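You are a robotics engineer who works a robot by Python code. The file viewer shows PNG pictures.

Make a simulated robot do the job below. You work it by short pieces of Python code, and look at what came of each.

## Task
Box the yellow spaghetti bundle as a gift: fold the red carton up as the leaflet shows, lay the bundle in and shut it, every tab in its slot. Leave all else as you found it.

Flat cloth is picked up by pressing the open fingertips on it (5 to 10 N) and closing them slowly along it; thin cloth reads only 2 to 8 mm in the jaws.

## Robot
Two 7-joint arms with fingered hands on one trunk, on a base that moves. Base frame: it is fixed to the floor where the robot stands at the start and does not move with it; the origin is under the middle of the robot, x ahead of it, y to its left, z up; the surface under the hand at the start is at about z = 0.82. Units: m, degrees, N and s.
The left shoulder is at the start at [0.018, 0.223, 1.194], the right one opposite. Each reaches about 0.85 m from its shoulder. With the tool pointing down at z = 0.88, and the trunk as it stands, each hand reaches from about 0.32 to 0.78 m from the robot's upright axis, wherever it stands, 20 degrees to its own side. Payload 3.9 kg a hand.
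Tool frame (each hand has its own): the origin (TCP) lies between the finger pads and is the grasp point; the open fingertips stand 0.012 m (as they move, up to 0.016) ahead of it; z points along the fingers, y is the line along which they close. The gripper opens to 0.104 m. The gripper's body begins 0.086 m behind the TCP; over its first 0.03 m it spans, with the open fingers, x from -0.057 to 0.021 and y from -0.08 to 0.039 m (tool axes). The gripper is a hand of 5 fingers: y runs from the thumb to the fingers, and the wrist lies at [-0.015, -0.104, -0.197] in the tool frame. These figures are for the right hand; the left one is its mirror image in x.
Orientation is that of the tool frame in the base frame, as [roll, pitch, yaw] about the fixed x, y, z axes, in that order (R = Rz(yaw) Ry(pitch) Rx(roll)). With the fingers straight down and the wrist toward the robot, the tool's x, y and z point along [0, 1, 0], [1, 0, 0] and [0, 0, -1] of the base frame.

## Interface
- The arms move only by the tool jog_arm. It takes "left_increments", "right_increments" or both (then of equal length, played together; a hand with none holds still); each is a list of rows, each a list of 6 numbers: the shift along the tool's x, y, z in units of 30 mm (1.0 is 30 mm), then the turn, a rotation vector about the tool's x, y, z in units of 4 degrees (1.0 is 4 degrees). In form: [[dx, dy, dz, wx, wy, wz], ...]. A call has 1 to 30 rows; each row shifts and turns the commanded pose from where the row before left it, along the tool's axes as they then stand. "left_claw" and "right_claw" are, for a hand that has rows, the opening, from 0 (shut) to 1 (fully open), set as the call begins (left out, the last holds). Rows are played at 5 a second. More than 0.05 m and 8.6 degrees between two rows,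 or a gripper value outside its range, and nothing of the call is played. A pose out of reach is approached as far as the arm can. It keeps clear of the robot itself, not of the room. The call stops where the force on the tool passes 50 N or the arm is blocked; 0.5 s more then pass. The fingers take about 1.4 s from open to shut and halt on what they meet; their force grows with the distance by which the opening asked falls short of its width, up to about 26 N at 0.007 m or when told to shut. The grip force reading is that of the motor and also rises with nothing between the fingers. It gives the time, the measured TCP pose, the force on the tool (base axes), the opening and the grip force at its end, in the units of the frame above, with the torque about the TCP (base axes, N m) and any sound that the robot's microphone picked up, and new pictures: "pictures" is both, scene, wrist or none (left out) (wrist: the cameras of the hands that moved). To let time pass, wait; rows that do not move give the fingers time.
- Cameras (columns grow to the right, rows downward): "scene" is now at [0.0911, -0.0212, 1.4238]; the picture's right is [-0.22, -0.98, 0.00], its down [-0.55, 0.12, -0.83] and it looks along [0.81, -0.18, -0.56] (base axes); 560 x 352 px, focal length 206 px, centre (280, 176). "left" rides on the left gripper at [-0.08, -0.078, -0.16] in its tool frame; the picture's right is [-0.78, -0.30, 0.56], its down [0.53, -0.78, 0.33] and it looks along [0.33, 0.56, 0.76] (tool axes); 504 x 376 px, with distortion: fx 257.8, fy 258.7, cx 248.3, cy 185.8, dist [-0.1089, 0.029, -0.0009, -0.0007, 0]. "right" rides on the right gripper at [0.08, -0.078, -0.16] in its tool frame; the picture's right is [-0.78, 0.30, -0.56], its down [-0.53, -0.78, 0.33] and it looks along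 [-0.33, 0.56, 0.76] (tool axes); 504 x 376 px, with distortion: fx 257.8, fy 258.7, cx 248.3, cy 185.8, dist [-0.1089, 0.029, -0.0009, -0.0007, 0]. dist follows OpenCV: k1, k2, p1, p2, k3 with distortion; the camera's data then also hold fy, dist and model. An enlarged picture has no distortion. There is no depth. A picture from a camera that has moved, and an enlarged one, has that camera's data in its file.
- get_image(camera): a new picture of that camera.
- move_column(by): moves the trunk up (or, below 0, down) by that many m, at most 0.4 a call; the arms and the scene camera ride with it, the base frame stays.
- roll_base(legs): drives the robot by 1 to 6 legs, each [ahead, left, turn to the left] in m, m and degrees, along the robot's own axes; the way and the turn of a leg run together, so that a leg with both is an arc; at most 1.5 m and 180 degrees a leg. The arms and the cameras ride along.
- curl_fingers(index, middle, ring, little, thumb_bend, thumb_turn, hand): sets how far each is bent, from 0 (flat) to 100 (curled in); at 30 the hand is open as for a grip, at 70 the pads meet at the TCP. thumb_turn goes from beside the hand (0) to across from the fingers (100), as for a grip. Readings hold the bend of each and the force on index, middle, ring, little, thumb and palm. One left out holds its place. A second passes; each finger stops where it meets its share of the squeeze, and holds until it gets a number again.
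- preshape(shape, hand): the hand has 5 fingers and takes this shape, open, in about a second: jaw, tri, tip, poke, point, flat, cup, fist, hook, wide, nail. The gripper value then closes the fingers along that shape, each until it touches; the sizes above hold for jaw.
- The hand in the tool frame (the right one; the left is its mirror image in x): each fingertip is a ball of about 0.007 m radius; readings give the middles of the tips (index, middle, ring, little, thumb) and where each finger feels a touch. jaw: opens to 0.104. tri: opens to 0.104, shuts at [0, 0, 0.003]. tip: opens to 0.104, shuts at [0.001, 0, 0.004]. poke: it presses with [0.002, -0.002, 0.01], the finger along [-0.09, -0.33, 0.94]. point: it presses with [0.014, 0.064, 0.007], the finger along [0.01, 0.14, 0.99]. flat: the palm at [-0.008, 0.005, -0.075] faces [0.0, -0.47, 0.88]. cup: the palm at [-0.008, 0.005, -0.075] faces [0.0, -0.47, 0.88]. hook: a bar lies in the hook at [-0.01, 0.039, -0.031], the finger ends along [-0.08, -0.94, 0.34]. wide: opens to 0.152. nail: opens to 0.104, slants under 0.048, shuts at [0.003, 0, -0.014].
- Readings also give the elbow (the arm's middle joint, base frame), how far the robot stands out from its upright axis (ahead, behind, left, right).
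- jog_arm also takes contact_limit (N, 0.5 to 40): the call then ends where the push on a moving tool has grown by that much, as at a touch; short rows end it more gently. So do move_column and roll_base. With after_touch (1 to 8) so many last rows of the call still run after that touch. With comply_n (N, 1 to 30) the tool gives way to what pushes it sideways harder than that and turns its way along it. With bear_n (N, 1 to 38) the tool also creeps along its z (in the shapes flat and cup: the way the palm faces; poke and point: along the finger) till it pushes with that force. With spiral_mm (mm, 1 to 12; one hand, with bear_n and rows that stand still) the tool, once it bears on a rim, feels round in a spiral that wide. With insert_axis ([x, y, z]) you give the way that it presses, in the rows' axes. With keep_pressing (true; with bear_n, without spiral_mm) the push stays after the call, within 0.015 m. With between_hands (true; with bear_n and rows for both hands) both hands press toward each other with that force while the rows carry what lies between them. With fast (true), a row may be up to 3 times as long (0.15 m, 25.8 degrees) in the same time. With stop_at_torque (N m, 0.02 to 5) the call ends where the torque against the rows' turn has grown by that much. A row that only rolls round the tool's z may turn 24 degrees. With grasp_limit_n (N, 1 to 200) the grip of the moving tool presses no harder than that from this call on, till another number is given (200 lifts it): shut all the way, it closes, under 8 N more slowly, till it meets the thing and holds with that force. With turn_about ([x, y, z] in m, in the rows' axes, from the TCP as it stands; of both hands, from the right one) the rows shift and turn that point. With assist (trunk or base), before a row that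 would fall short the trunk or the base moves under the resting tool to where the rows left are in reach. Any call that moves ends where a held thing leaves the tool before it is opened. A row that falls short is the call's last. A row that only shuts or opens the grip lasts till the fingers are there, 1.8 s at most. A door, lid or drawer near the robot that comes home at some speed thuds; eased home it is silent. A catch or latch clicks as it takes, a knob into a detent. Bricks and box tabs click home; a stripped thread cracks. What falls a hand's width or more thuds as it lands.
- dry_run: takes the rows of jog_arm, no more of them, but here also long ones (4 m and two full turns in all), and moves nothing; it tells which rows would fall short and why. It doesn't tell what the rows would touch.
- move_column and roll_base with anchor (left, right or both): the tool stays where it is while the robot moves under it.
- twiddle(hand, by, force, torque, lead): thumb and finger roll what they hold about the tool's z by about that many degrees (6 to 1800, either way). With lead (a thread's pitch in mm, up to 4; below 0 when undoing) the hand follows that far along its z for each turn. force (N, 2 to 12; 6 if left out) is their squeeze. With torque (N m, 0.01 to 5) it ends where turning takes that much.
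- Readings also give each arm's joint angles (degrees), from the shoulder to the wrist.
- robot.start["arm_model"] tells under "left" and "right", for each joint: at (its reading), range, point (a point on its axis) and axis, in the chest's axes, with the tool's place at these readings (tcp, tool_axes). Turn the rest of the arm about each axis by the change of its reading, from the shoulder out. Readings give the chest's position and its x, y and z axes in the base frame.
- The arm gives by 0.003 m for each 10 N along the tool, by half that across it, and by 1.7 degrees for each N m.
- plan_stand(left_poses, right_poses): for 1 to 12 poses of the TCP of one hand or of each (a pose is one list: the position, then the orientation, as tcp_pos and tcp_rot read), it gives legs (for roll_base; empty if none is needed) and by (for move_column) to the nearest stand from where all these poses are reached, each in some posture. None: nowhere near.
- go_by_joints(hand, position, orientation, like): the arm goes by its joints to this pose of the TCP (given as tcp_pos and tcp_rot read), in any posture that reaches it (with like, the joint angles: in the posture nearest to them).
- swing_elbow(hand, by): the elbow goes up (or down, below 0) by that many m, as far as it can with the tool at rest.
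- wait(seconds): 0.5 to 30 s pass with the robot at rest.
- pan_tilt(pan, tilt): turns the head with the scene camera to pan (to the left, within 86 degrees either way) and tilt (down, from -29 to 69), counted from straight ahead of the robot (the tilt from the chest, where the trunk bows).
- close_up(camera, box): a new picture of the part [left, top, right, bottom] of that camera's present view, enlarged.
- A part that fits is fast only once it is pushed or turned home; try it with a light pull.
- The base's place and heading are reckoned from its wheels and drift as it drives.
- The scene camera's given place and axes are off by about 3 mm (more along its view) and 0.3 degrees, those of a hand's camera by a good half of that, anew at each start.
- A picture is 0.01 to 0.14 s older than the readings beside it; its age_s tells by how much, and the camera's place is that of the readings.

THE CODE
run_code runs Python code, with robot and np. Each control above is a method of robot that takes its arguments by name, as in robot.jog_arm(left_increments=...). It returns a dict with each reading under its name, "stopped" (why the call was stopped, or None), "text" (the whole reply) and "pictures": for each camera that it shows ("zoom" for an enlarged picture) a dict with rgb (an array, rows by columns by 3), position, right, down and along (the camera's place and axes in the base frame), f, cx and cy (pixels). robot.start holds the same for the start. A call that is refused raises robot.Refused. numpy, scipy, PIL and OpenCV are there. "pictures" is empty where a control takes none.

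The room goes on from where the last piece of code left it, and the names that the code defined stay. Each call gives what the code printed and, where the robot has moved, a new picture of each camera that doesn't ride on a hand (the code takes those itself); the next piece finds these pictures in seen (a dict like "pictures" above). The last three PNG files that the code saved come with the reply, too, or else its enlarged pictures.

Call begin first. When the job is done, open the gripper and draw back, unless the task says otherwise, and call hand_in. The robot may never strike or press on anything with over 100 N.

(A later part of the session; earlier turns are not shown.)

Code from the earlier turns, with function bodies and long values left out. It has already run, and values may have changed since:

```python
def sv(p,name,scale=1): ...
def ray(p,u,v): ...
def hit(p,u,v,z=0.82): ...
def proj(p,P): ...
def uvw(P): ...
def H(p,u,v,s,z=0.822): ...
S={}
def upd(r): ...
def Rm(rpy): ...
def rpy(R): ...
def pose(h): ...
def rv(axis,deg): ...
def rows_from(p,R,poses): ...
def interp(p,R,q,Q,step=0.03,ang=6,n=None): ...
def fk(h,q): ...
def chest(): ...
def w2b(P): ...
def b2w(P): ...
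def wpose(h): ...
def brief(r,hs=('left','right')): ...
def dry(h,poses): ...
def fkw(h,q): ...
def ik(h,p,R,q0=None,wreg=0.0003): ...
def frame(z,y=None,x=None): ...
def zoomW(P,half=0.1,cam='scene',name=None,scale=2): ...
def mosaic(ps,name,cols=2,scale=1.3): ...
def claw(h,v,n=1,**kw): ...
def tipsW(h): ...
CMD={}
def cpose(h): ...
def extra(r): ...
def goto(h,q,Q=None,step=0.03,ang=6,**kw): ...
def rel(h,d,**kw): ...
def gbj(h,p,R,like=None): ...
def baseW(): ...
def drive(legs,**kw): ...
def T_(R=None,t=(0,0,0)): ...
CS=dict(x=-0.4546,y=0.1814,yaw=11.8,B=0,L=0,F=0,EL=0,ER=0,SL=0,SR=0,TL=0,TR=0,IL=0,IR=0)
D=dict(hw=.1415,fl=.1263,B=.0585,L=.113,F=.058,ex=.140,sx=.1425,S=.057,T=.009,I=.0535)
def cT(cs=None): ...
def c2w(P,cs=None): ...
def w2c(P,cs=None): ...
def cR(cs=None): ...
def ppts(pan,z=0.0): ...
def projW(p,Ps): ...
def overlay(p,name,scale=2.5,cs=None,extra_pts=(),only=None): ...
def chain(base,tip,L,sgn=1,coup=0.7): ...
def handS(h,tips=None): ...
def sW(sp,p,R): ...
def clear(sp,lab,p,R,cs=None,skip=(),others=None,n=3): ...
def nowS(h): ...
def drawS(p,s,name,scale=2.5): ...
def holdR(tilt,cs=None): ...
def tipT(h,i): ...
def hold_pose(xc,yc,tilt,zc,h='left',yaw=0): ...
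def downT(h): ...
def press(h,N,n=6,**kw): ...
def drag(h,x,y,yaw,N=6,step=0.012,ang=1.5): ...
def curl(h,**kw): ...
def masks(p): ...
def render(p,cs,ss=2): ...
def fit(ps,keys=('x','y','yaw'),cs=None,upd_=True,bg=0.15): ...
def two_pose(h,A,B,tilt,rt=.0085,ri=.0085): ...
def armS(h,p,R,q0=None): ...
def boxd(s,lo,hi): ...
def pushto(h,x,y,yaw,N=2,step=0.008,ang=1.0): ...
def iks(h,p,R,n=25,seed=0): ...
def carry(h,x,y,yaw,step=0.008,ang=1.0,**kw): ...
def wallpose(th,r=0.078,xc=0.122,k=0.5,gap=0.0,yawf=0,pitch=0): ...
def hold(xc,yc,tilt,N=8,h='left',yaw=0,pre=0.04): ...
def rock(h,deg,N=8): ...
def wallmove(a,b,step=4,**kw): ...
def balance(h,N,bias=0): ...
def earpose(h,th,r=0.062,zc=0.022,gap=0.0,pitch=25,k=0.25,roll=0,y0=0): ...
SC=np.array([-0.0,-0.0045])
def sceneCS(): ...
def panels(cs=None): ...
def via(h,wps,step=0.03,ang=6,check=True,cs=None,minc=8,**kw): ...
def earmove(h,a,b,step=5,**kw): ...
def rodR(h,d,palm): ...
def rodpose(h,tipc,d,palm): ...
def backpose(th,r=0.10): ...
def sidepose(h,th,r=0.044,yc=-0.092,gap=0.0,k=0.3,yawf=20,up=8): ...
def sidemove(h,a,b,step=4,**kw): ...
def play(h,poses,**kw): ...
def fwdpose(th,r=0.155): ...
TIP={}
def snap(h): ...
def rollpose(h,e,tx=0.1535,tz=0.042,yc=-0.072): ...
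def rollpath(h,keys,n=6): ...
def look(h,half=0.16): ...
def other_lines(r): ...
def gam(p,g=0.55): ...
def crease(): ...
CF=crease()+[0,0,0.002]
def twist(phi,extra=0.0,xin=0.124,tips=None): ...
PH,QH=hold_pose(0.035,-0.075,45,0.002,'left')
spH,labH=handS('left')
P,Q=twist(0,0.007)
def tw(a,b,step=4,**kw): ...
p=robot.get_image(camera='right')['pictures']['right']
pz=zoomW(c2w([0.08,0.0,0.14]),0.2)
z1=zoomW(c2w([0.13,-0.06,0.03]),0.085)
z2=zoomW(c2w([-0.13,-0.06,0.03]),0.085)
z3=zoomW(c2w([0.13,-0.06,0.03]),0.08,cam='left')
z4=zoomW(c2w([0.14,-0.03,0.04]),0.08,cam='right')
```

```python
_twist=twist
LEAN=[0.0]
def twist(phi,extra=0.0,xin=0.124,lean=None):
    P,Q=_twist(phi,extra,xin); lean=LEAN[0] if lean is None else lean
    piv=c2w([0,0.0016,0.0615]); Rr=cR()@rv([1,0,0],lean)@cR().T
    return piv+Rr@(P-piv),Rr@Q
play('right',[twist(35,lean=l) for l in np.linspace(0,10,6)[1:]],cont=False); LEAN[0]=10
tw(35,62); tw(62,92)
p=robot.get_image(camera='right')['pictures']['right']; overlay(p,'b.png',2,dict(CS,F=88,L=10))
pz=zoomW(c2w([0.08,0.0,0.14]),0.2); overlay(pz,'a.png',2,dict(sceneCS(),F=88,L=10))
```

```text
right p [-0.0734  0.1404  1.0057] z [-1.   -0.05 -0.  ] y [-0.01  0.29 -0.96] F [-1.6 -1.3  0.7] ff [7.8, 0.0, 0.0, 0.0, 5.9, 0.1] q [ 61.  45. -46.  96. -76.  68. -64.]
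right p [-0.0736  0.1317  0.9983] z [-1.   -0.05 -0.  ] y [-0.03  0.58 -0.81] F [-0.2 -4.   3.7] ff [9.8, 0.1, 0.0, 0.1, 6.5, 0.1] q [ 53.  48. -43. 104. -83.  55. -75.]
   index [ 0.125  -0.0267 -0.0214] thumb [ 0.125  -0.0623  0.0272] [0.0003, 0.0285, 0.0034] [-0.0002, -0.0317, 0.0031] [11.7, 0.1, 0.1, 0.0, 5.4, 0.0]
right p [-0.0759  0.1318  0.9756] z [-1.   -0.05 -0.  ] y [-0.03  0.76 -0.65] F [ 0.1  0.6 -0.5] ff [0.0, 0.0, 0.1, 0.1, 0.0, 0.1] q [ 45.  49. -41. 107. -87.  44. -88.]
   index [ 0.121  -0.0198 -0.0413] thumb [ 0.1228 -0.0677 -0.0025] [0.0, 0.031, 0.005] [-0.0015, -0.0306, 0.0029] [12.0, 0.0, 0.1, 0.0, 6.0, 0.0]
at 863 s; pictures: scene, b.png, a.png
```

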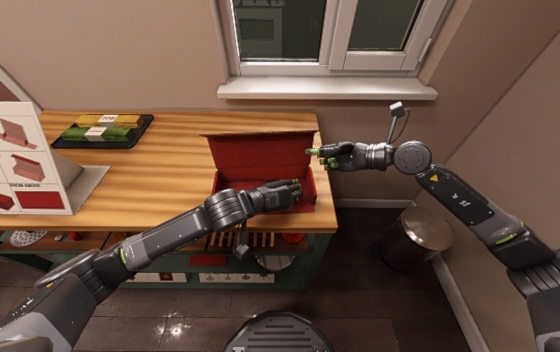

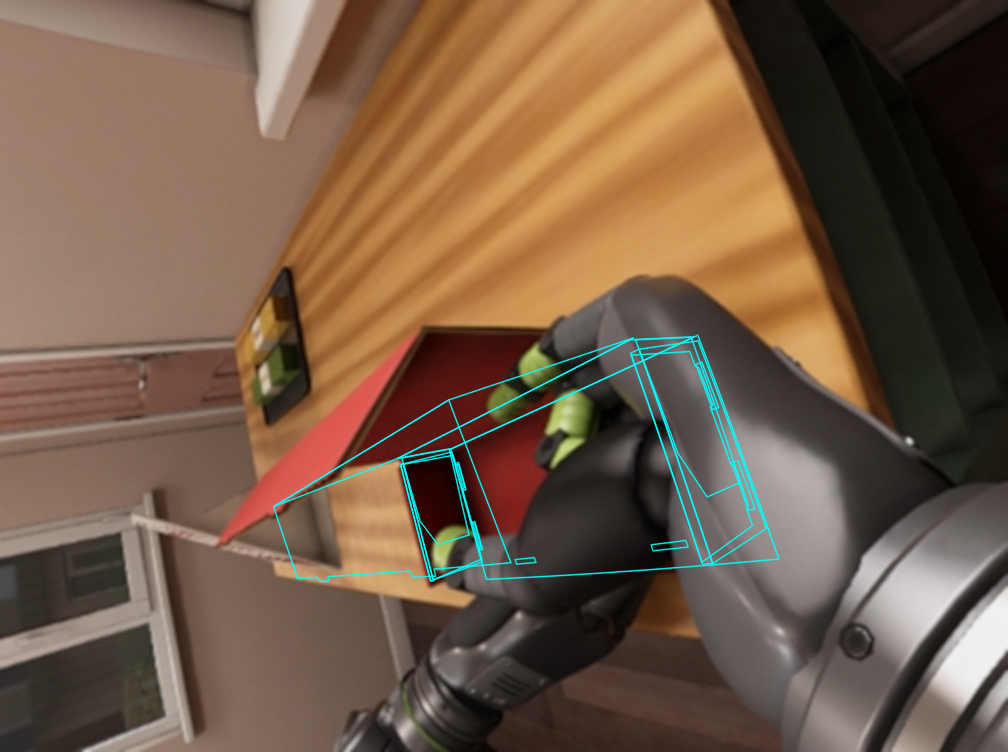

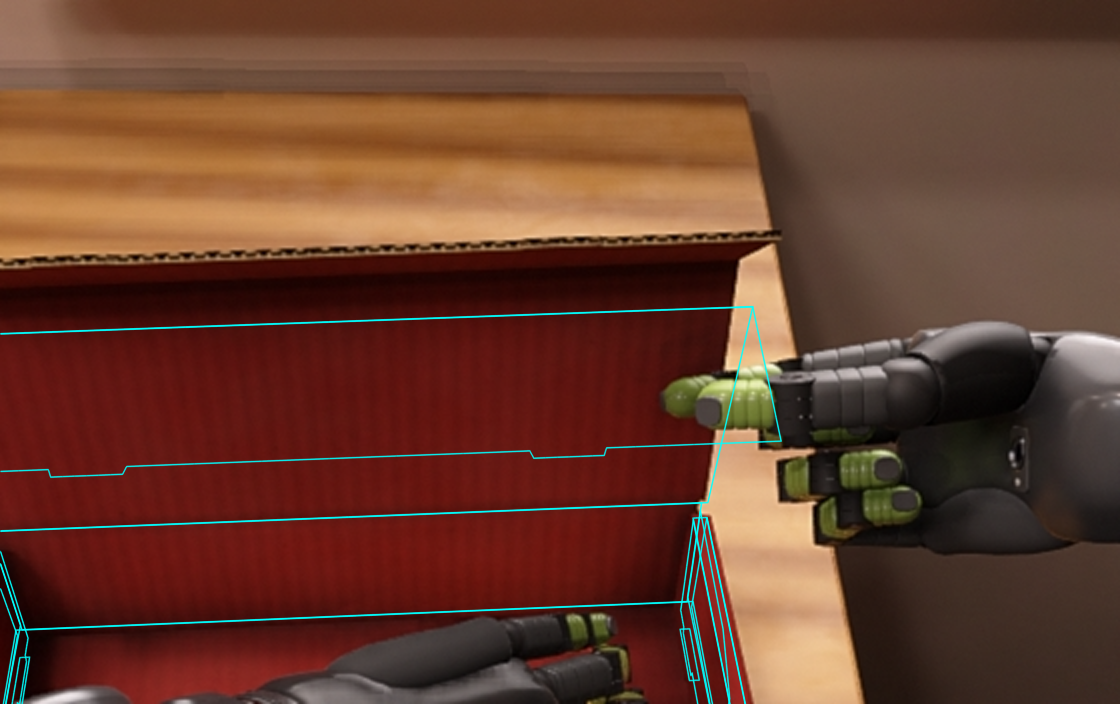

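```python
import inspect
p0=robot.get_image(camera='scene')['pictures']['scene']; sv(p0,'a.png',2)
pz=zoomW(c2w([0.0,-0.03,0.12]),0.22); sv(pz,'b.png',2)
p1=robot.get_image(camera='left')['pictures']['left']; p2=robot.get_image(camera='right')['pictures']['right']
mosaic([p1,p2],'c.png',2,1.5)
brief({})
print(np.round([w2c(t) for t in tipsW('right')],4))
```

```text
left p [-0.1612  0.0921  0.8326] z [ 0.    0.72 -0.7 ] y [1.   0.05 0.05] F [ 2.9  1.  17.5] ff [12.0, 0.0, 0.1, 0.0, 6.0, 0.0] q [ 42.  32. -60. 120.  23. -54. -27.]
right p [-0.0759  0.1318  0.9756] z [-1.   -0.05 -0.  ] y [-0.03  0.76 -0.65] F [ 0.1  0.6 -0.5] ff [0.0, 0.0, 0.1, 0.1, 0.0, 0.1] q [ 45.  49. -41. 107. -87.  44. -88.]
[[ 0.121  -0.0169  0.1352]
 [ 0.1721 -0.0502  0.1514]
 [ 0.1808 -0.0627  0.1415]
 [ 0.1873 -0.0716  0.1332]
 [ 0.1228 -0.0647  0.174 ]]
at 866 s; pictures: a.png, b.png, c.png
```

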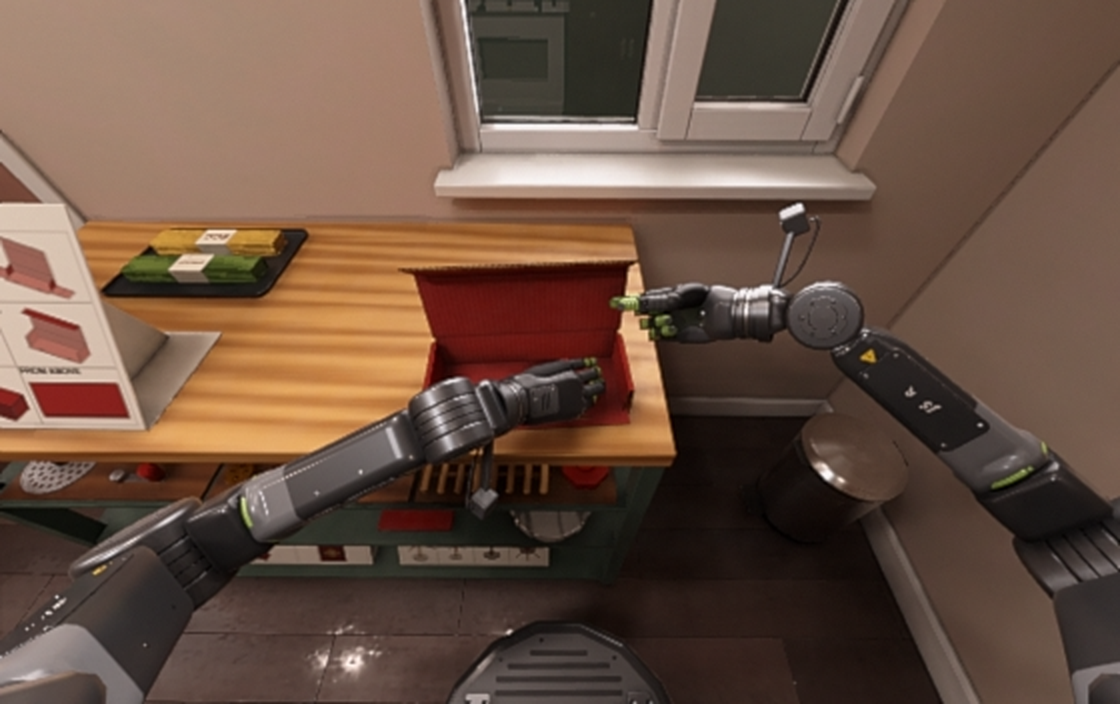

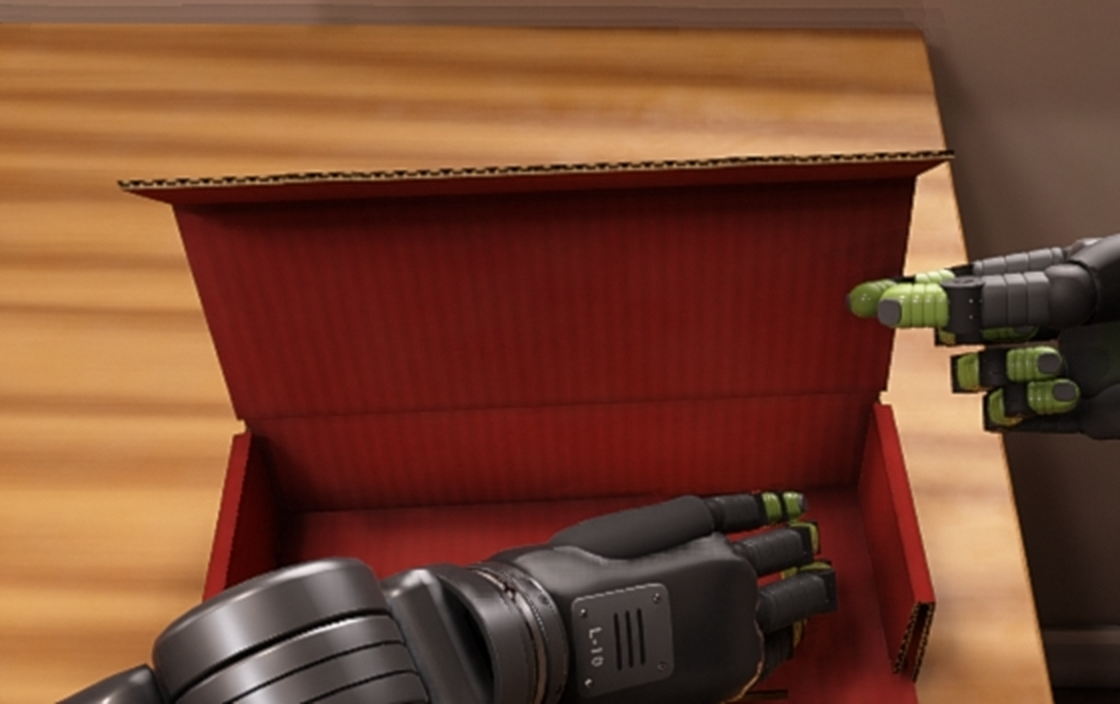

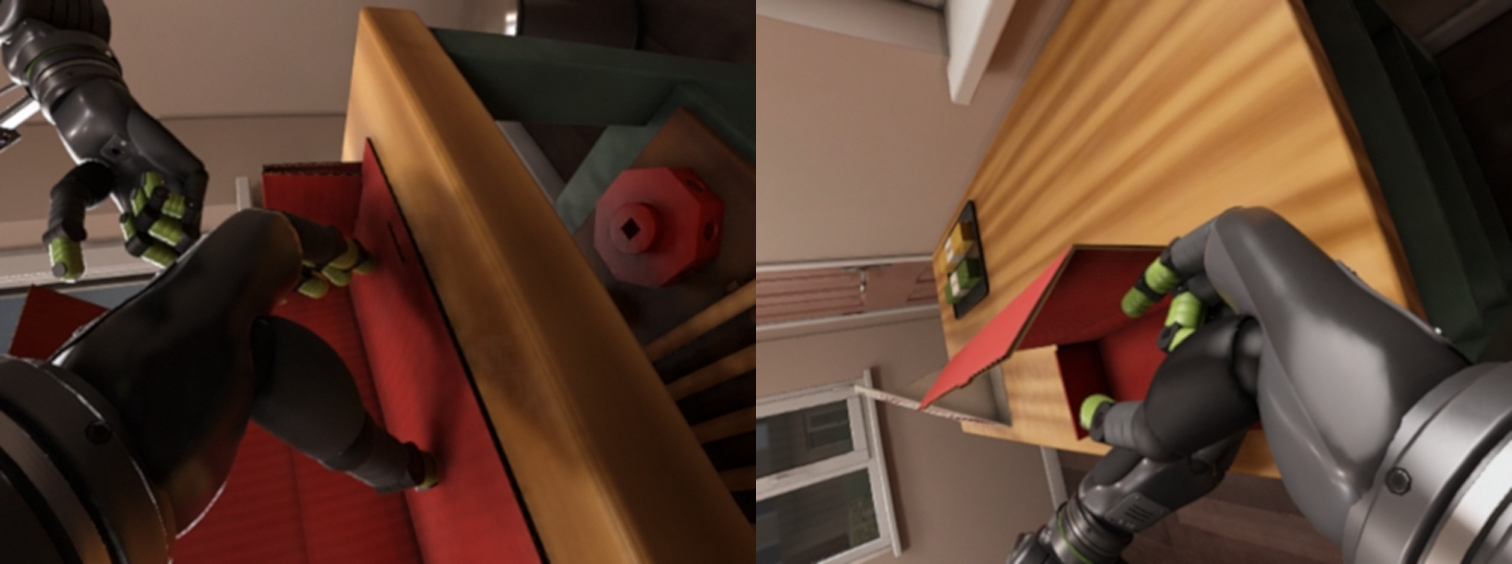

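```python
from scipy.optimize import least_squares
def pt(k,x,y,cs,z=0):
    T,_=panels(cs)[k]; return T[:3,:3]@np.array([x,y,z])+T[:3,3]
def fitpts(obs,keys,cs0=None):
    cs0=dict(cs0 or CS)
    def res(x):
        cs=dict(cs0); cs.update(zip(keys,x)); out=[]
        for p,sc,isscene,k,a,b,u,v in obs:
            c=dict(cs,x=cs['x']+SC[0],y=cs['y']+SC[1]) if isscene else cs
            P=pt(k,a,b,c); uv=(projW(p,P)[0]+0.5)*sc-0.5
            dep=(w2b(P)-p['position'])@p['along']
            out+=list((uv-[u,v])/sc/p['f']*dep*1000)
        return np.array(out)
    r=least_squares(res,[cs0[k] for k in keys],x_scale=[0.01 if k in'xy' else 3 for k in keys])
    cs0.update(zip(keys,[float(v) for v in r.x])); print({k:round(cs0[k],4) for k in keys},'res mm',np.round(r.fun,1)); return cs0
hw=D['hw']
obs=[(pz,2,True,'L',-hw,D['L'],173,205),(pz,2,True,'L',hw,D['L'],915,178),(pz,2,True,'F',-hw,D['F'],120,187),(pz,2,True,'F',hw,D['F'],952,155),(pz,2,True,'L',-hw,0,238,418),(pz,2,True,'L',hw,0,886,390)]
c1=fitpts(obs,['B','L','F'],dict(CS,F=45))
obs2=obs+[(p2,1.5,False,'L',hw,D['L'],1073-756,246),(p2,1.5,False,'F',hw,D['F'],1010-756,352),(p2,1.5,False,'F',-hw,D['F'],921-756,406)]
c2=fitpts(obs2,['B','L','F'],dict(CS,F=45))
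overlay(p2,'a.png',2,c2)
overlay(pz,'b.png',2,dict(c2,x=c2['x']+SC[0],y=c2['y']+SC[1]))
```

```text
{'B': 88.6724, 'L': -1.4429, 'F': 48.7919} res mm [ 0.2 -0.6  1.5 -0.3 -0.7 -0.5  0.9  0.6  1.6 -0.4  0.9  0.6]
{'B': 88.725, 'L': -2.7231, 'F': 50.5595} res mm [ 0.7 -2.   1.  -1.6 -0.1 -1.3  0.4 -0.2  1.6 -0.3  0.9  0.6  1.7  0.8  1.   1.2 -0.1  0.4]
at 866 s; pictures: a.png, b.png
```

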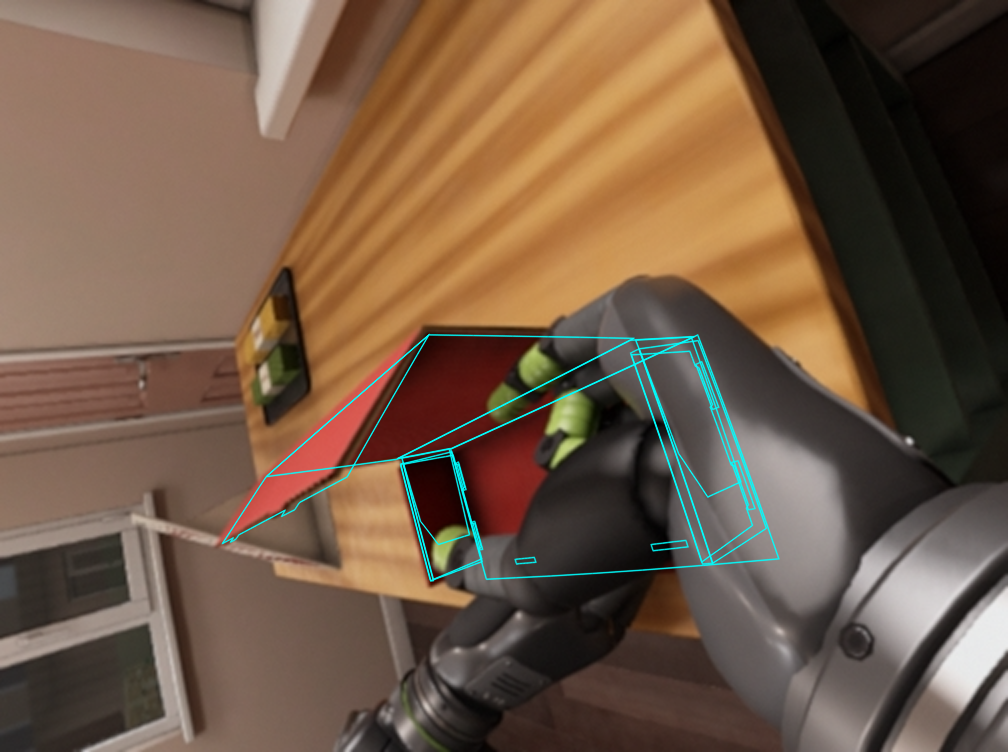

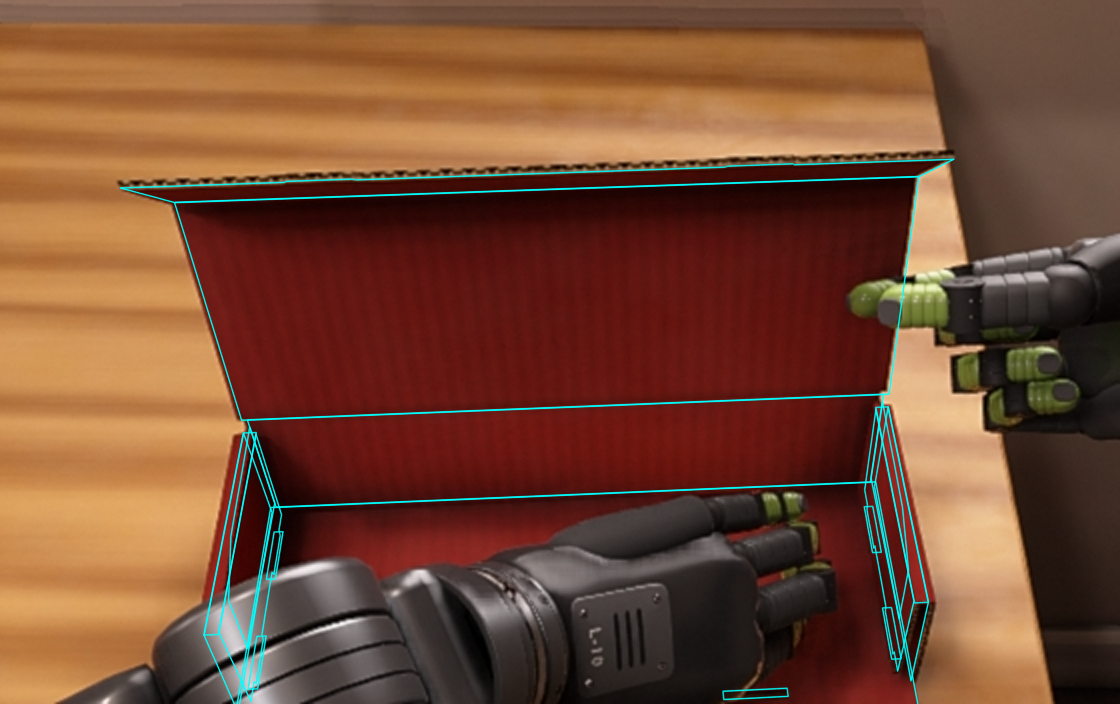

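```python
CS.update(B=88.7,L=-2.7,F=50.3)
def push_pose(F,L,ang,r=0.041,off=0.0,xin=0.120):
    cs=dict(CS,F=F,L=L); tips=TIP['right']
    P=pt('F',xin,r,cs,z=-(0.0015+0.008+off))
    v=tips[0]-tips[4]; a0=np.degrees(np.arctan2(v[0],v[1]))
    Q=cR()@rv([1,0,0],ang-a0)@frame([-1,0,0],y=[0,0,-1])
    return P-Q@tips[4],Q,cs
FF=[50,60,70,80,95,110,125]; LL=[-2.7,9,16,16,12,6,2]; AA=[-5,0,4,8,12,16,18]
def pp(F,**kw): return push_pose(F,np.interp(F,FF,LL),np.interp(F,FF,AA),**kw)
sp,lab=handS('right'); oth=nowS('left')
print(TIP['right'],S['right_fingertips'])
for F in [50,55,60,70,80,95,110,125]:
    P,Q,cs=pp(F); t=[w2c(P+Q@x) for x in TIP['right'][[0,4]]]
    print(F,np.round(t[0],3),np.round(t[1],3),clear(sp,lab,P,Q,cs,others=oth,n=4))
```

```text
[[-0.0002  0.0299  0.0035]
 [-0.0092 -0.0047 -0.0463]
 [-0.0249 -0.0077 -0.055 ]
 [-0.0359 -0.0084 -0.0624]
 [-0.0005 -0.0306  0.0031]] [[0.0, 0.031, 0.005], [-0.0092, -0.0047, -0.0463], [-0.0249, -0.0077, -0.055], [-0.0369, -0.0091, -0.0615], [-0.0015, -0.0306, 0.0029]]
50 [ 0.12  -0.018  0.15 ] [ 0.12  -0.013  0.211] [(-0.6, 'F', 'thumb3'), (14.2, 'L', 'index2'), (74.6, 'TR', 'index2'), (76.8, 'B', 'index2')]
55 [ 0.12  -0.033  0.146] [ 0.12  -0.031  0.206] [(-0.5, 'F', 'thumb3'), (20.9, 'L', 'index2'), (70.0, 'TR', 'index2'), (72.7, 'SR', 'index2')]
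60 [ 0.12  -0.048  0.139] [ 0.12  -0.048  0.199] [(-0.4, 'F', 'thumb3'), (27.5, 'L', 'index2'), (62.9, 'other', 'index3'), (63.2, 'TR', 'index2')]
70 [ 0.12  -0.063  0.125] [ 0.12  -0.067  0.186] [(-0.2, 'F', 'thumb3'), (35.4, 'L', 'thumb3'), (48.2, 'other', 'index3'), (50.0, 'TR', 'index2')]
80 [ 0.12  -0.061  0.118] [ 0.12  -0.069  0.178] [(-0.1, 'F', 'thumb3'), (34.8, 'L', 'index2'), (43.5, 'TR', 'index2'), (44.2, 'other', 'index3')]
95 [ 0.12  -0.05   0.113] [ 0.12  -0.062  0.172] [(0.1, 'F', 'thumb3'), (29.0, 'L', 'index2'), (38.0, 'TR', 'middle1'), (39.9, 'SR', 'middle1')]
110 [ 0.12  -0.033  0.109] [ 0.12  -0.05   0.167] [(0.2, 'F', 'thumb3'), (18.2, 'L', 'index2'), (33.7, 'TR', 'middle1'), (35.5, 'SR', 'middle1')]
125 [ 0.12  -0.021  0.102] [ 0.12  -0.04   0.159] [(0.3, 'F', 'thumb3'), (9.2, 'L', 'index2'), (27.3, 'TR', 'middle1'), (28.8, 'SR', 'middle1')]
at 866 s; pictures: none, as the robot has not moved
```

```python
ex=cR()[:,0]
p,R=cpose('right')
P,Q,cs=pp(50,off=0.006)
via('right',[(p+ex*0.045,R),(P+ex*0.045,Q),(P,Q)],step=0.015,ang=5,minc=4)
p2=robot.get_image(camera='right')['pictures']['right']; overlay(p2,'a.png',2)
pz=zoomW(c2w([0.1,-0.03,0.16]),0.12); sv(pz,'b.png',2)
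```

```text
min clear (5.6, 'F', 'thumb3') at 15 / 17
right p [-0.0807  0.1622  1.0043] z [-1.   -0.05 -0.01] y [ 0.01 -0.1  -1.  ] F [ 0.2  0.1 -1. ] ff [0.0, 0.1, 0.0, 0.0, 0.0, 0.1] q [ 69.  37. -50.  80. -68.  83. -54.]
at 873 s; pictures: scene, a.png, b.png
```

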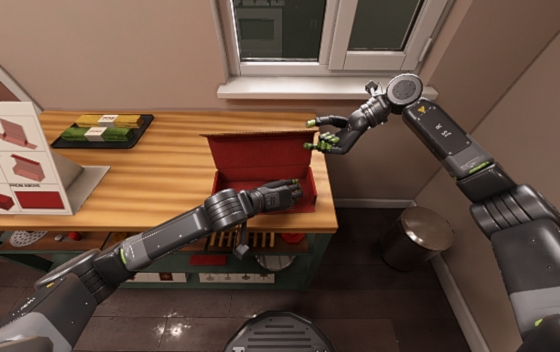

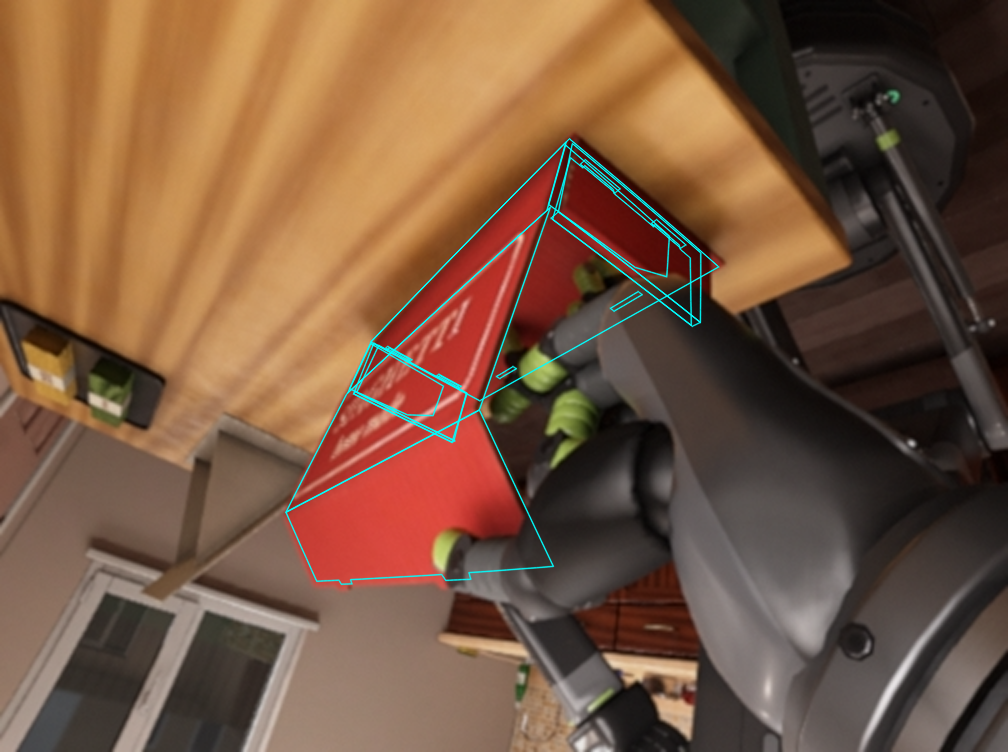

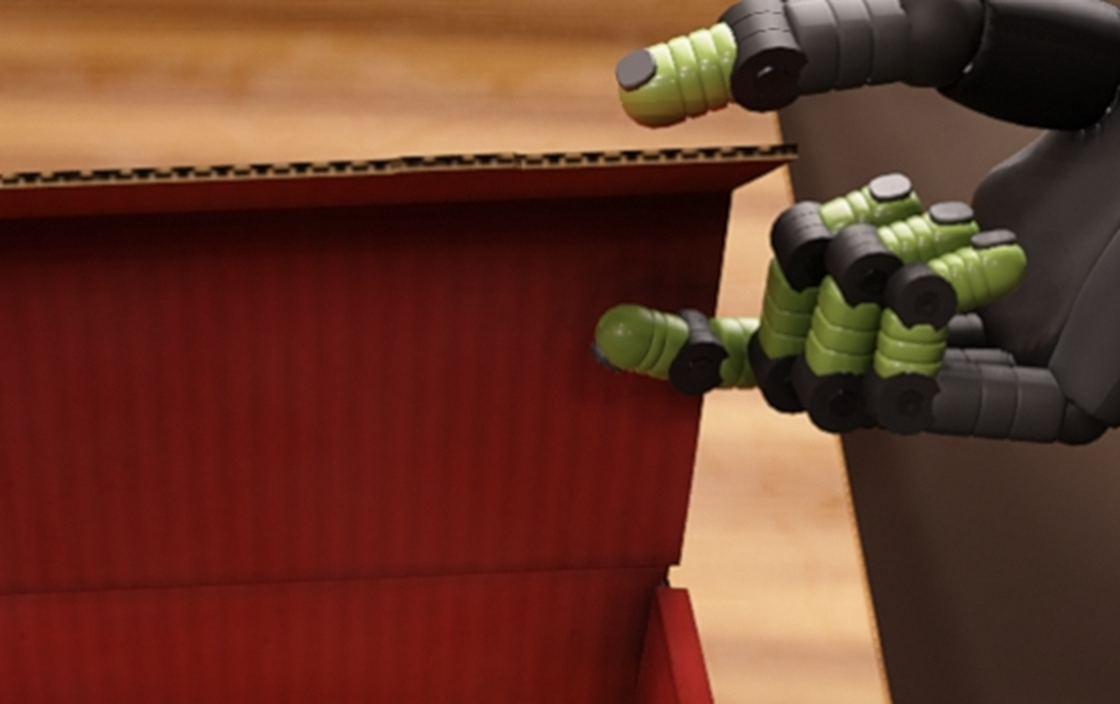

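```python
def pst(a,b,step=2.5,**kw):
    n=max(1,int(np.ceil(abs(b-a)/step)))
    r=play('right',[pp(t,xin=0.124)[:2] for t in np.linspace(a,b,n+1)],cont=False,**kw); t=tipsW('right'); print('   index',w2c(t[0]),'thumb',w2c(t[4]),S['right_fingertips'][4],S['left_finger forces']); extra(r); return r
r=pst(50,80,1.5)
p2=robot.get_image(camera='right')['pictures']['right']; overlay(p2,'a.png',2,pp(80)[2])
pz=zoomW(c2w([0.1,-0.03,0.16]),0.12); sv(pz,'b.png',2)
```

```text
right p [-0.0743  0.1085  0.9727] z [-1.   -0.05 -0.  ] y [-0.    0.13 -0.99] F [ 0.4 -0.8  4.3] ff [0.0, 0.0, 0.1, 0.0, 4.8, 0.0] q [ 57.  47. -48. 100. -74.  69. -59.]
heard click, click
  !! heard: click, click
   index [ 0.1214 -0.0597  0.1217] thumb [ 0.1224 -0.0679  0.1846] [0.0003, -0.0325, 0.0038] [12.2, 0.1, 0.1, 0.1, 5.7, 0.0]
  !! heard: click, click
at 881 s; pictures: scene, a.png, b.png
```

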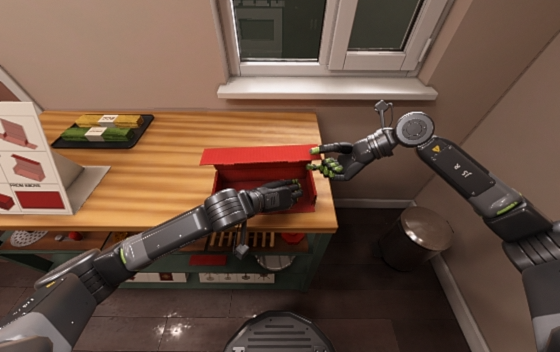

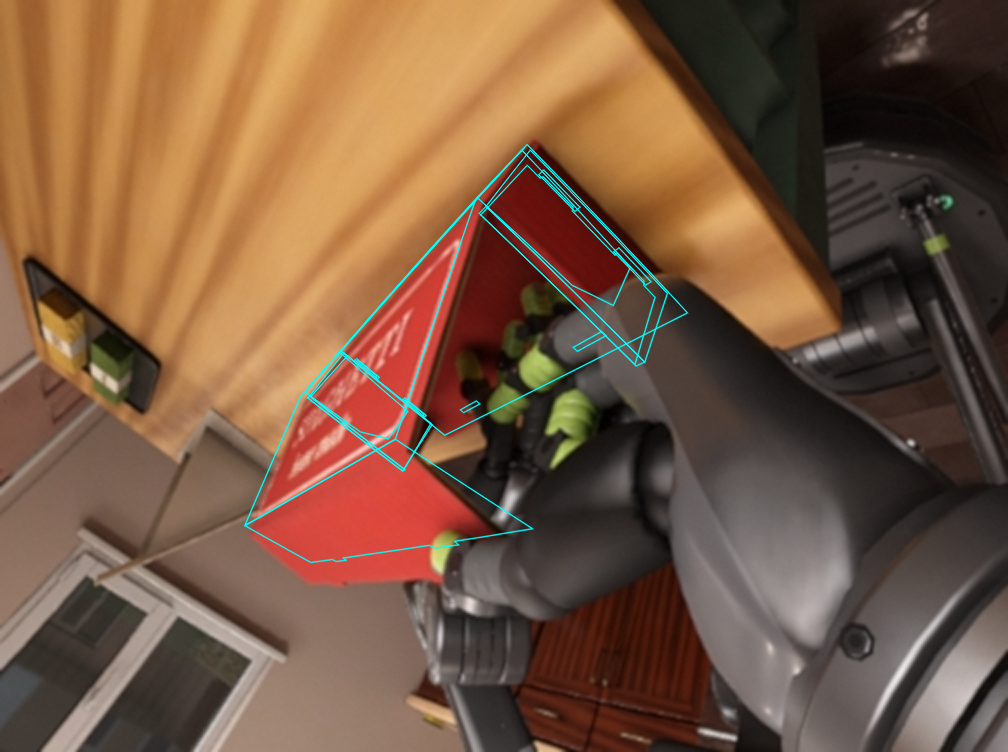

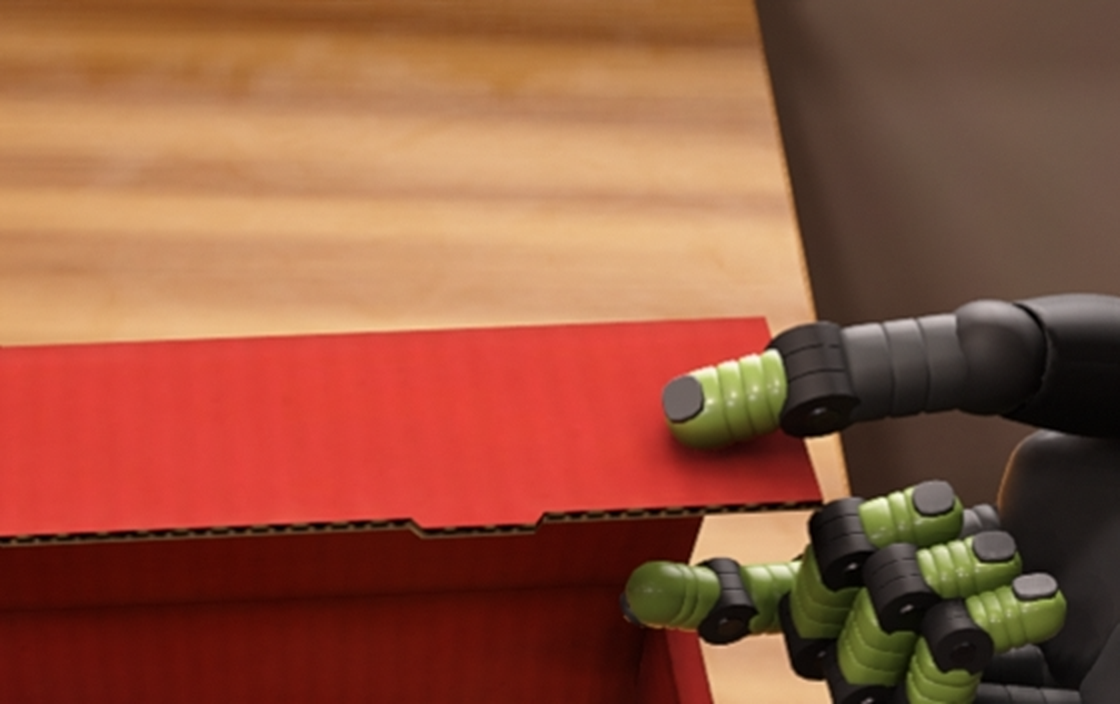

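```python
obs=[(pz,2,True,'F',hw,0,765,320),(pz,2,True,'F',hw,D['F'],822,505),(p2,2,False,'F',-hw,0,248,533),(p2,2,False,'F',-hw,D['F'],305,579),(p2,2,False,'F',hw,0,415,450)]
c1=fitpts(obs,['L','F'],dict(CS,F=70,L=18))
T,_=panels(c1)['F']; print((tipsW('right')[4]-T[:3,3])@T[:3,:3])
print(clear(*handS('right'),*wpose('right'),c1,n=5))
```

```text
{'L': 18.8972, 'F': 65.6811} res mm [-0.1  1.4 -0.2 -1.7  1.7 -2.9  1.7 -0.3 -2.1 -0.4]
[ 0.1224  0.0366 -0.0097]
[(0.2, 'F', 'thumb3'), (29.8, 'L', 'index2'), (48.1, 'TR', 'index2'), (50.9, 'SR', 'index2'), (51.4, 'IR', 'index2')]
at 881 s; pictures: none, as the robot has not moved
```

```python
FF=[66,80,95,110,125]; LL=[19,18,13,7,2]; AA=[8,8,12,16,18]
def pst(a,b,step=2.5,r0=0.037,off=-0.006,**kw):
    n=max(1,int(np.ceil(abs(b-a)/step)))
    r=play('right',[pp(t,xin=0.124,r=r0,off=off)[:2] for t in np.linspace(a,b,n+1)],cont=False,**kw); t=tipsW('right'); print('   index',w2c(t[0]),'thumb',w2c(t[4]),S['right_fingertips'][4],S['left_finger forces']); return r
print(cpose('right')[0],pp(66,xin=0.124,r=0.037,off=-0.006)[0])
r=pst(67,95,1.5)
p2=robot.get_image(camera='right')['pictures']['right']; overlay(p2,'a.png',2,pp(95)[2])
pz=zoomW(c2w([0.1,-0.03,0.16]),0.12); sv(pz,'b.png',2)
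```

```text
[-0.0735  0.1078  0.9684] [-0.0735  0.1077  0.9682]
right p [-0.0746  0.1199  0.9593] z [-1.   -0.05  0.  ] y [-0.01  0.21 -0.98] F [ 0.  -1.6  6.8] ff [0.0, 0.0, 0.1, 0.0, 6.8, 0.0] q [ 56.  46. -47.  98. -75.  67. -63.]
   index [ 0.1216 -0.0461  0.1087] thumb [ 0.1245 -0.0584  0.1697] [0.0005, -0.0313, 0.0021] [12.4, 0.1, 0.0, 0.0, 4.9, 0.1]
at 889 s; pictures: scene, a.png, b.png
```

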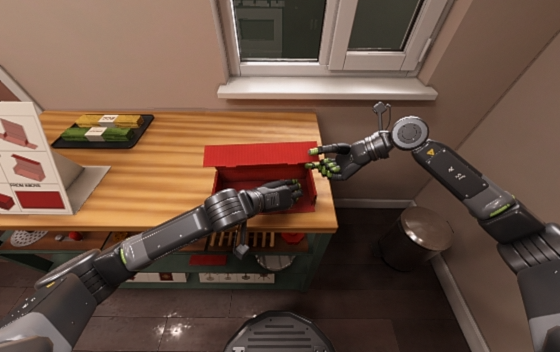

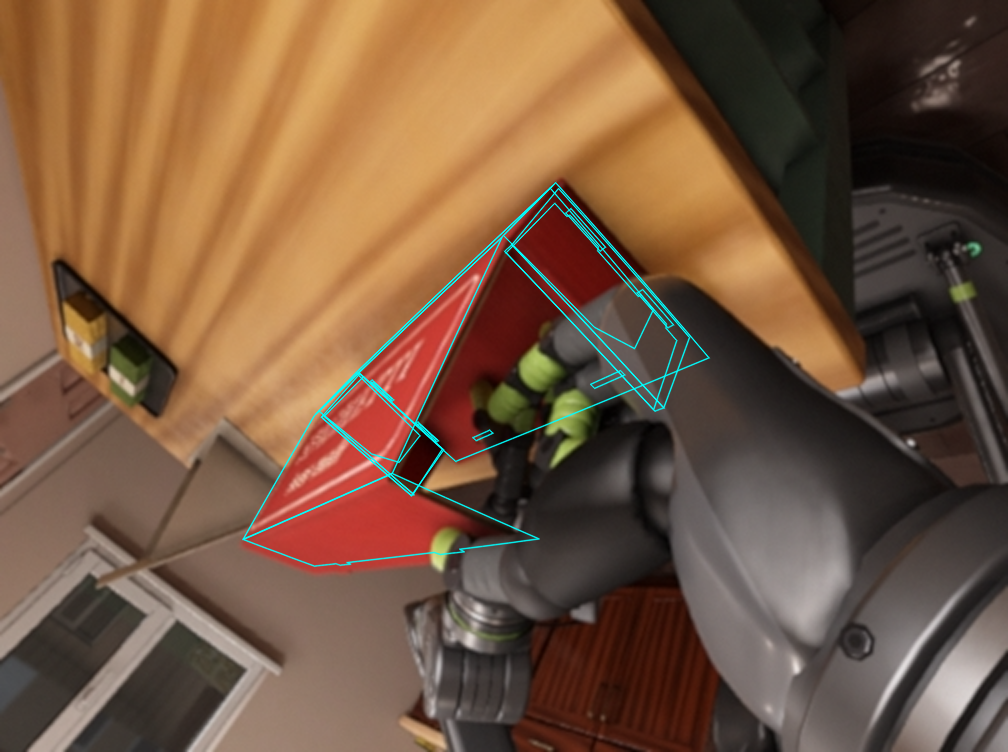

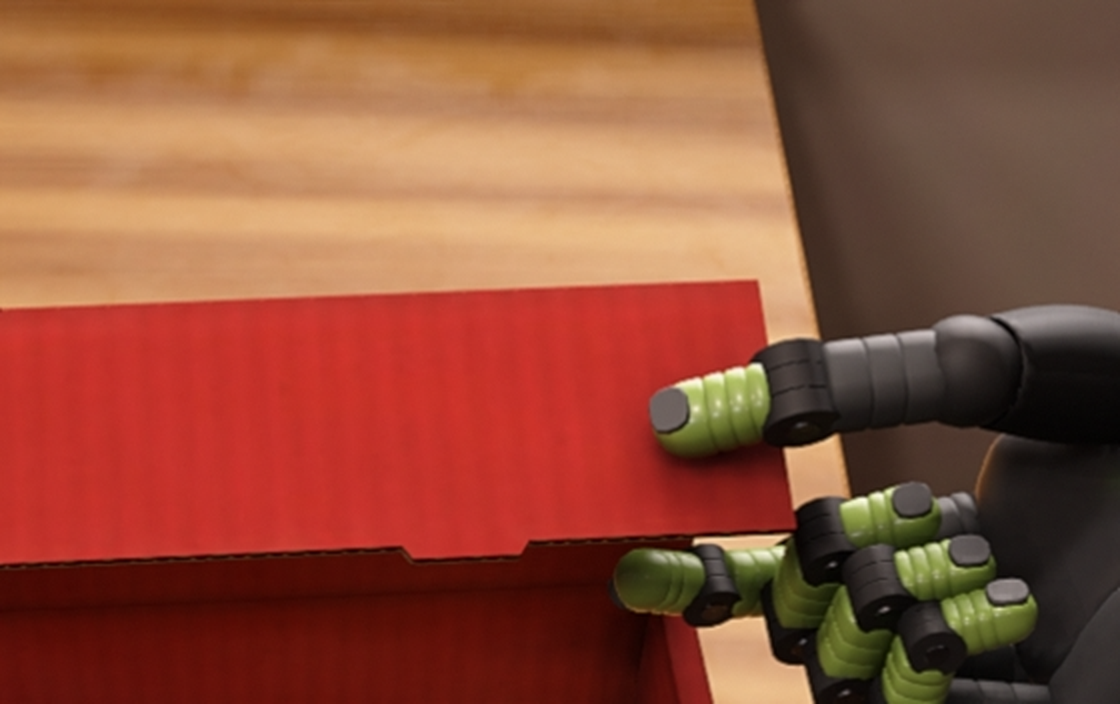

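```python
def pst(a,b,step=2.5,r0=0.037,off=-0.006,xin=0.126,**kw):
    n=max(1,int(np.ceil(abs(b-a)/step)))
    r=play('right',[pp(t,xin=xin,r=r0,off=off)[:2] for t in np.linspace(a,b,n+1)],cont=False,**kw); t=tipsW('right'); print('   index',w2c(t[0]),'thumb',w2c(t[4]),S['right_fingertips'][4],S['left_finger forces']); return r
r=pst(96,121,1.5)
p2=robot.get_image(camera='right')['pictures']['right']; overlay(p2,'a.png',2,pp(121)[2])
pz=zoomW(c2w([0.1,-0.03,0.16]),0.12); sv(pz,'b.png',2)
```

```text
right p [-0.0758  0.1439  0.9525] z [-1.   -0.06  0.  ] y [-0.02  0.29 -0.96] F [-1.9 -1.9  6.1] ff [0.1, 0.0, 0.1, 0.0, 7.4, 0.1] q [ 56.  44. -47.  93. -77.  65. -70.]
   index [ 0.1216 -0.0193  0.1026] thumb [ 0.1235 -0.0372  0.1625] [0.0005, -0.0315, 0.0032] [12.0, 0.0, 0.0, 0.0, 5.4, 0.0]
at 896 s; pictures: scene, a.png, b.png
```

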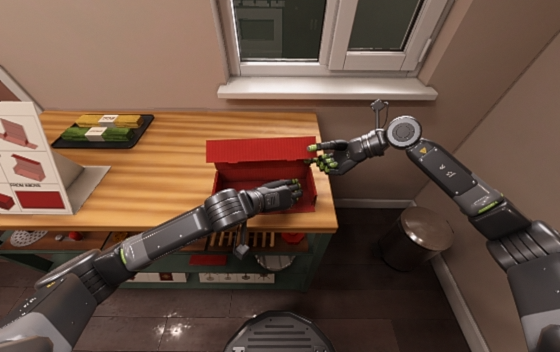

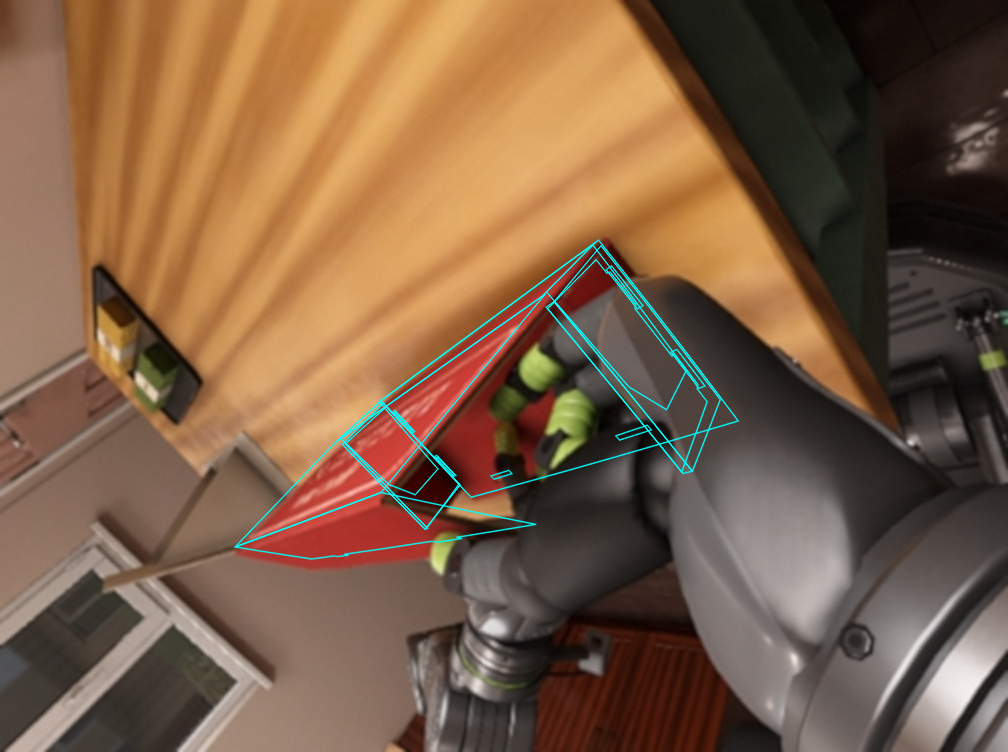

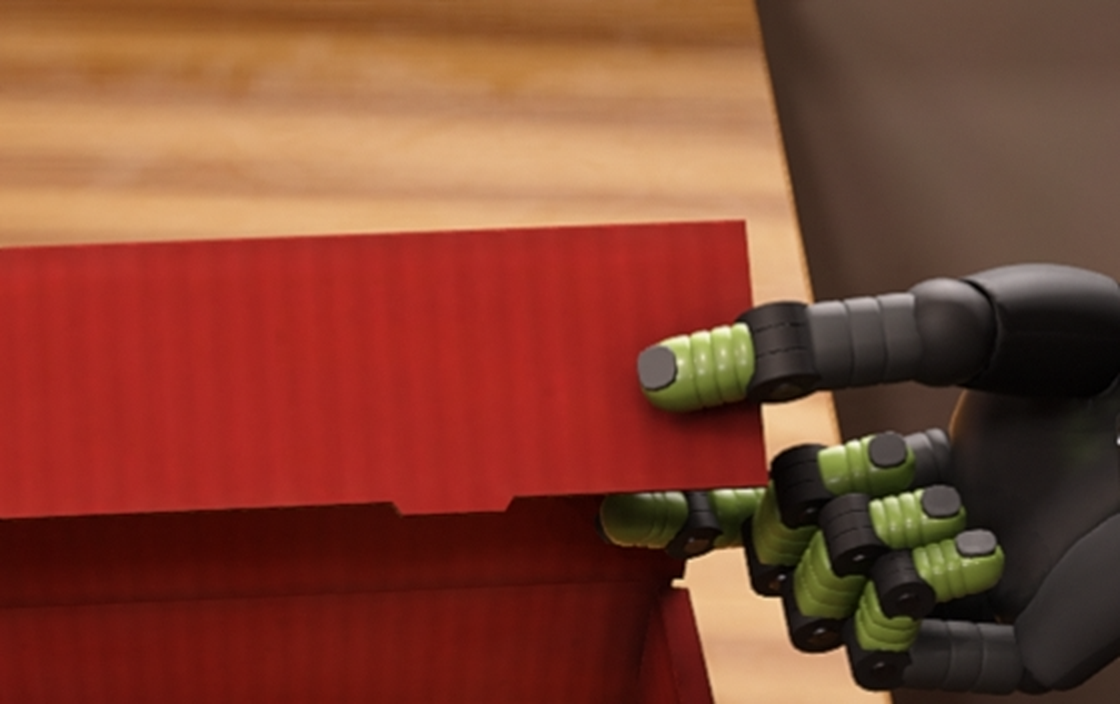

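```python
obs=[(pz,2,True,'F',hw,0,745,222),(pz,2,True,'F',hw,D['F'],766,487),(p2,2,False,'F',-hw,0,236,550),(p2,2,False,'F',-hw,D['F'],310,565),(p2,2,False,'F',hw,0,387,500)]
c1=fitpts(obs,['L','F'],dict(CS,F=118,L=3))
path=[push_pose(F,np.interp(F,[70,121],[0,3.3]),np.interp(F,[70,121],[8,17.5]),r=0.037,off=np.interp(F,[70,121],[0.004,-0.006]),xin=0.126)[:2] for F in np.linspace(119,72,16)]
r=play('right',path,cont=False); extra(r)
p2=robot.get_image(camera='right')['pictures']['right']; overlay(p2,'a.png',2,dict(CS,F=90,L=0))
pz=zoomW(c2w([0.0,-0.03,0.12]),0.2); overlay(pz,'b.png',2,dict(sceneCS(),F=90,L=0))
```

```text
{'L': 4.1027, 'F': 117.7106} res mm [ 0.4  0.6  0.4 -0.6 -0.2 -0.1  1.2  0.  -1.1  0.1]
right p [-0.0752  0.1523  0.9904] z [-1.   -0.05 -0.  ] y [-0.    0.14 -0.99] F [-0.2  0.5 -0.3] ff [0.0, 0.0, 0.0, 0.1, 0.0, 0.0] q [ 63.  42. -48.  89. -73.  74. -62.]
at 903 s; pictures: scene, a.png, b.png
```

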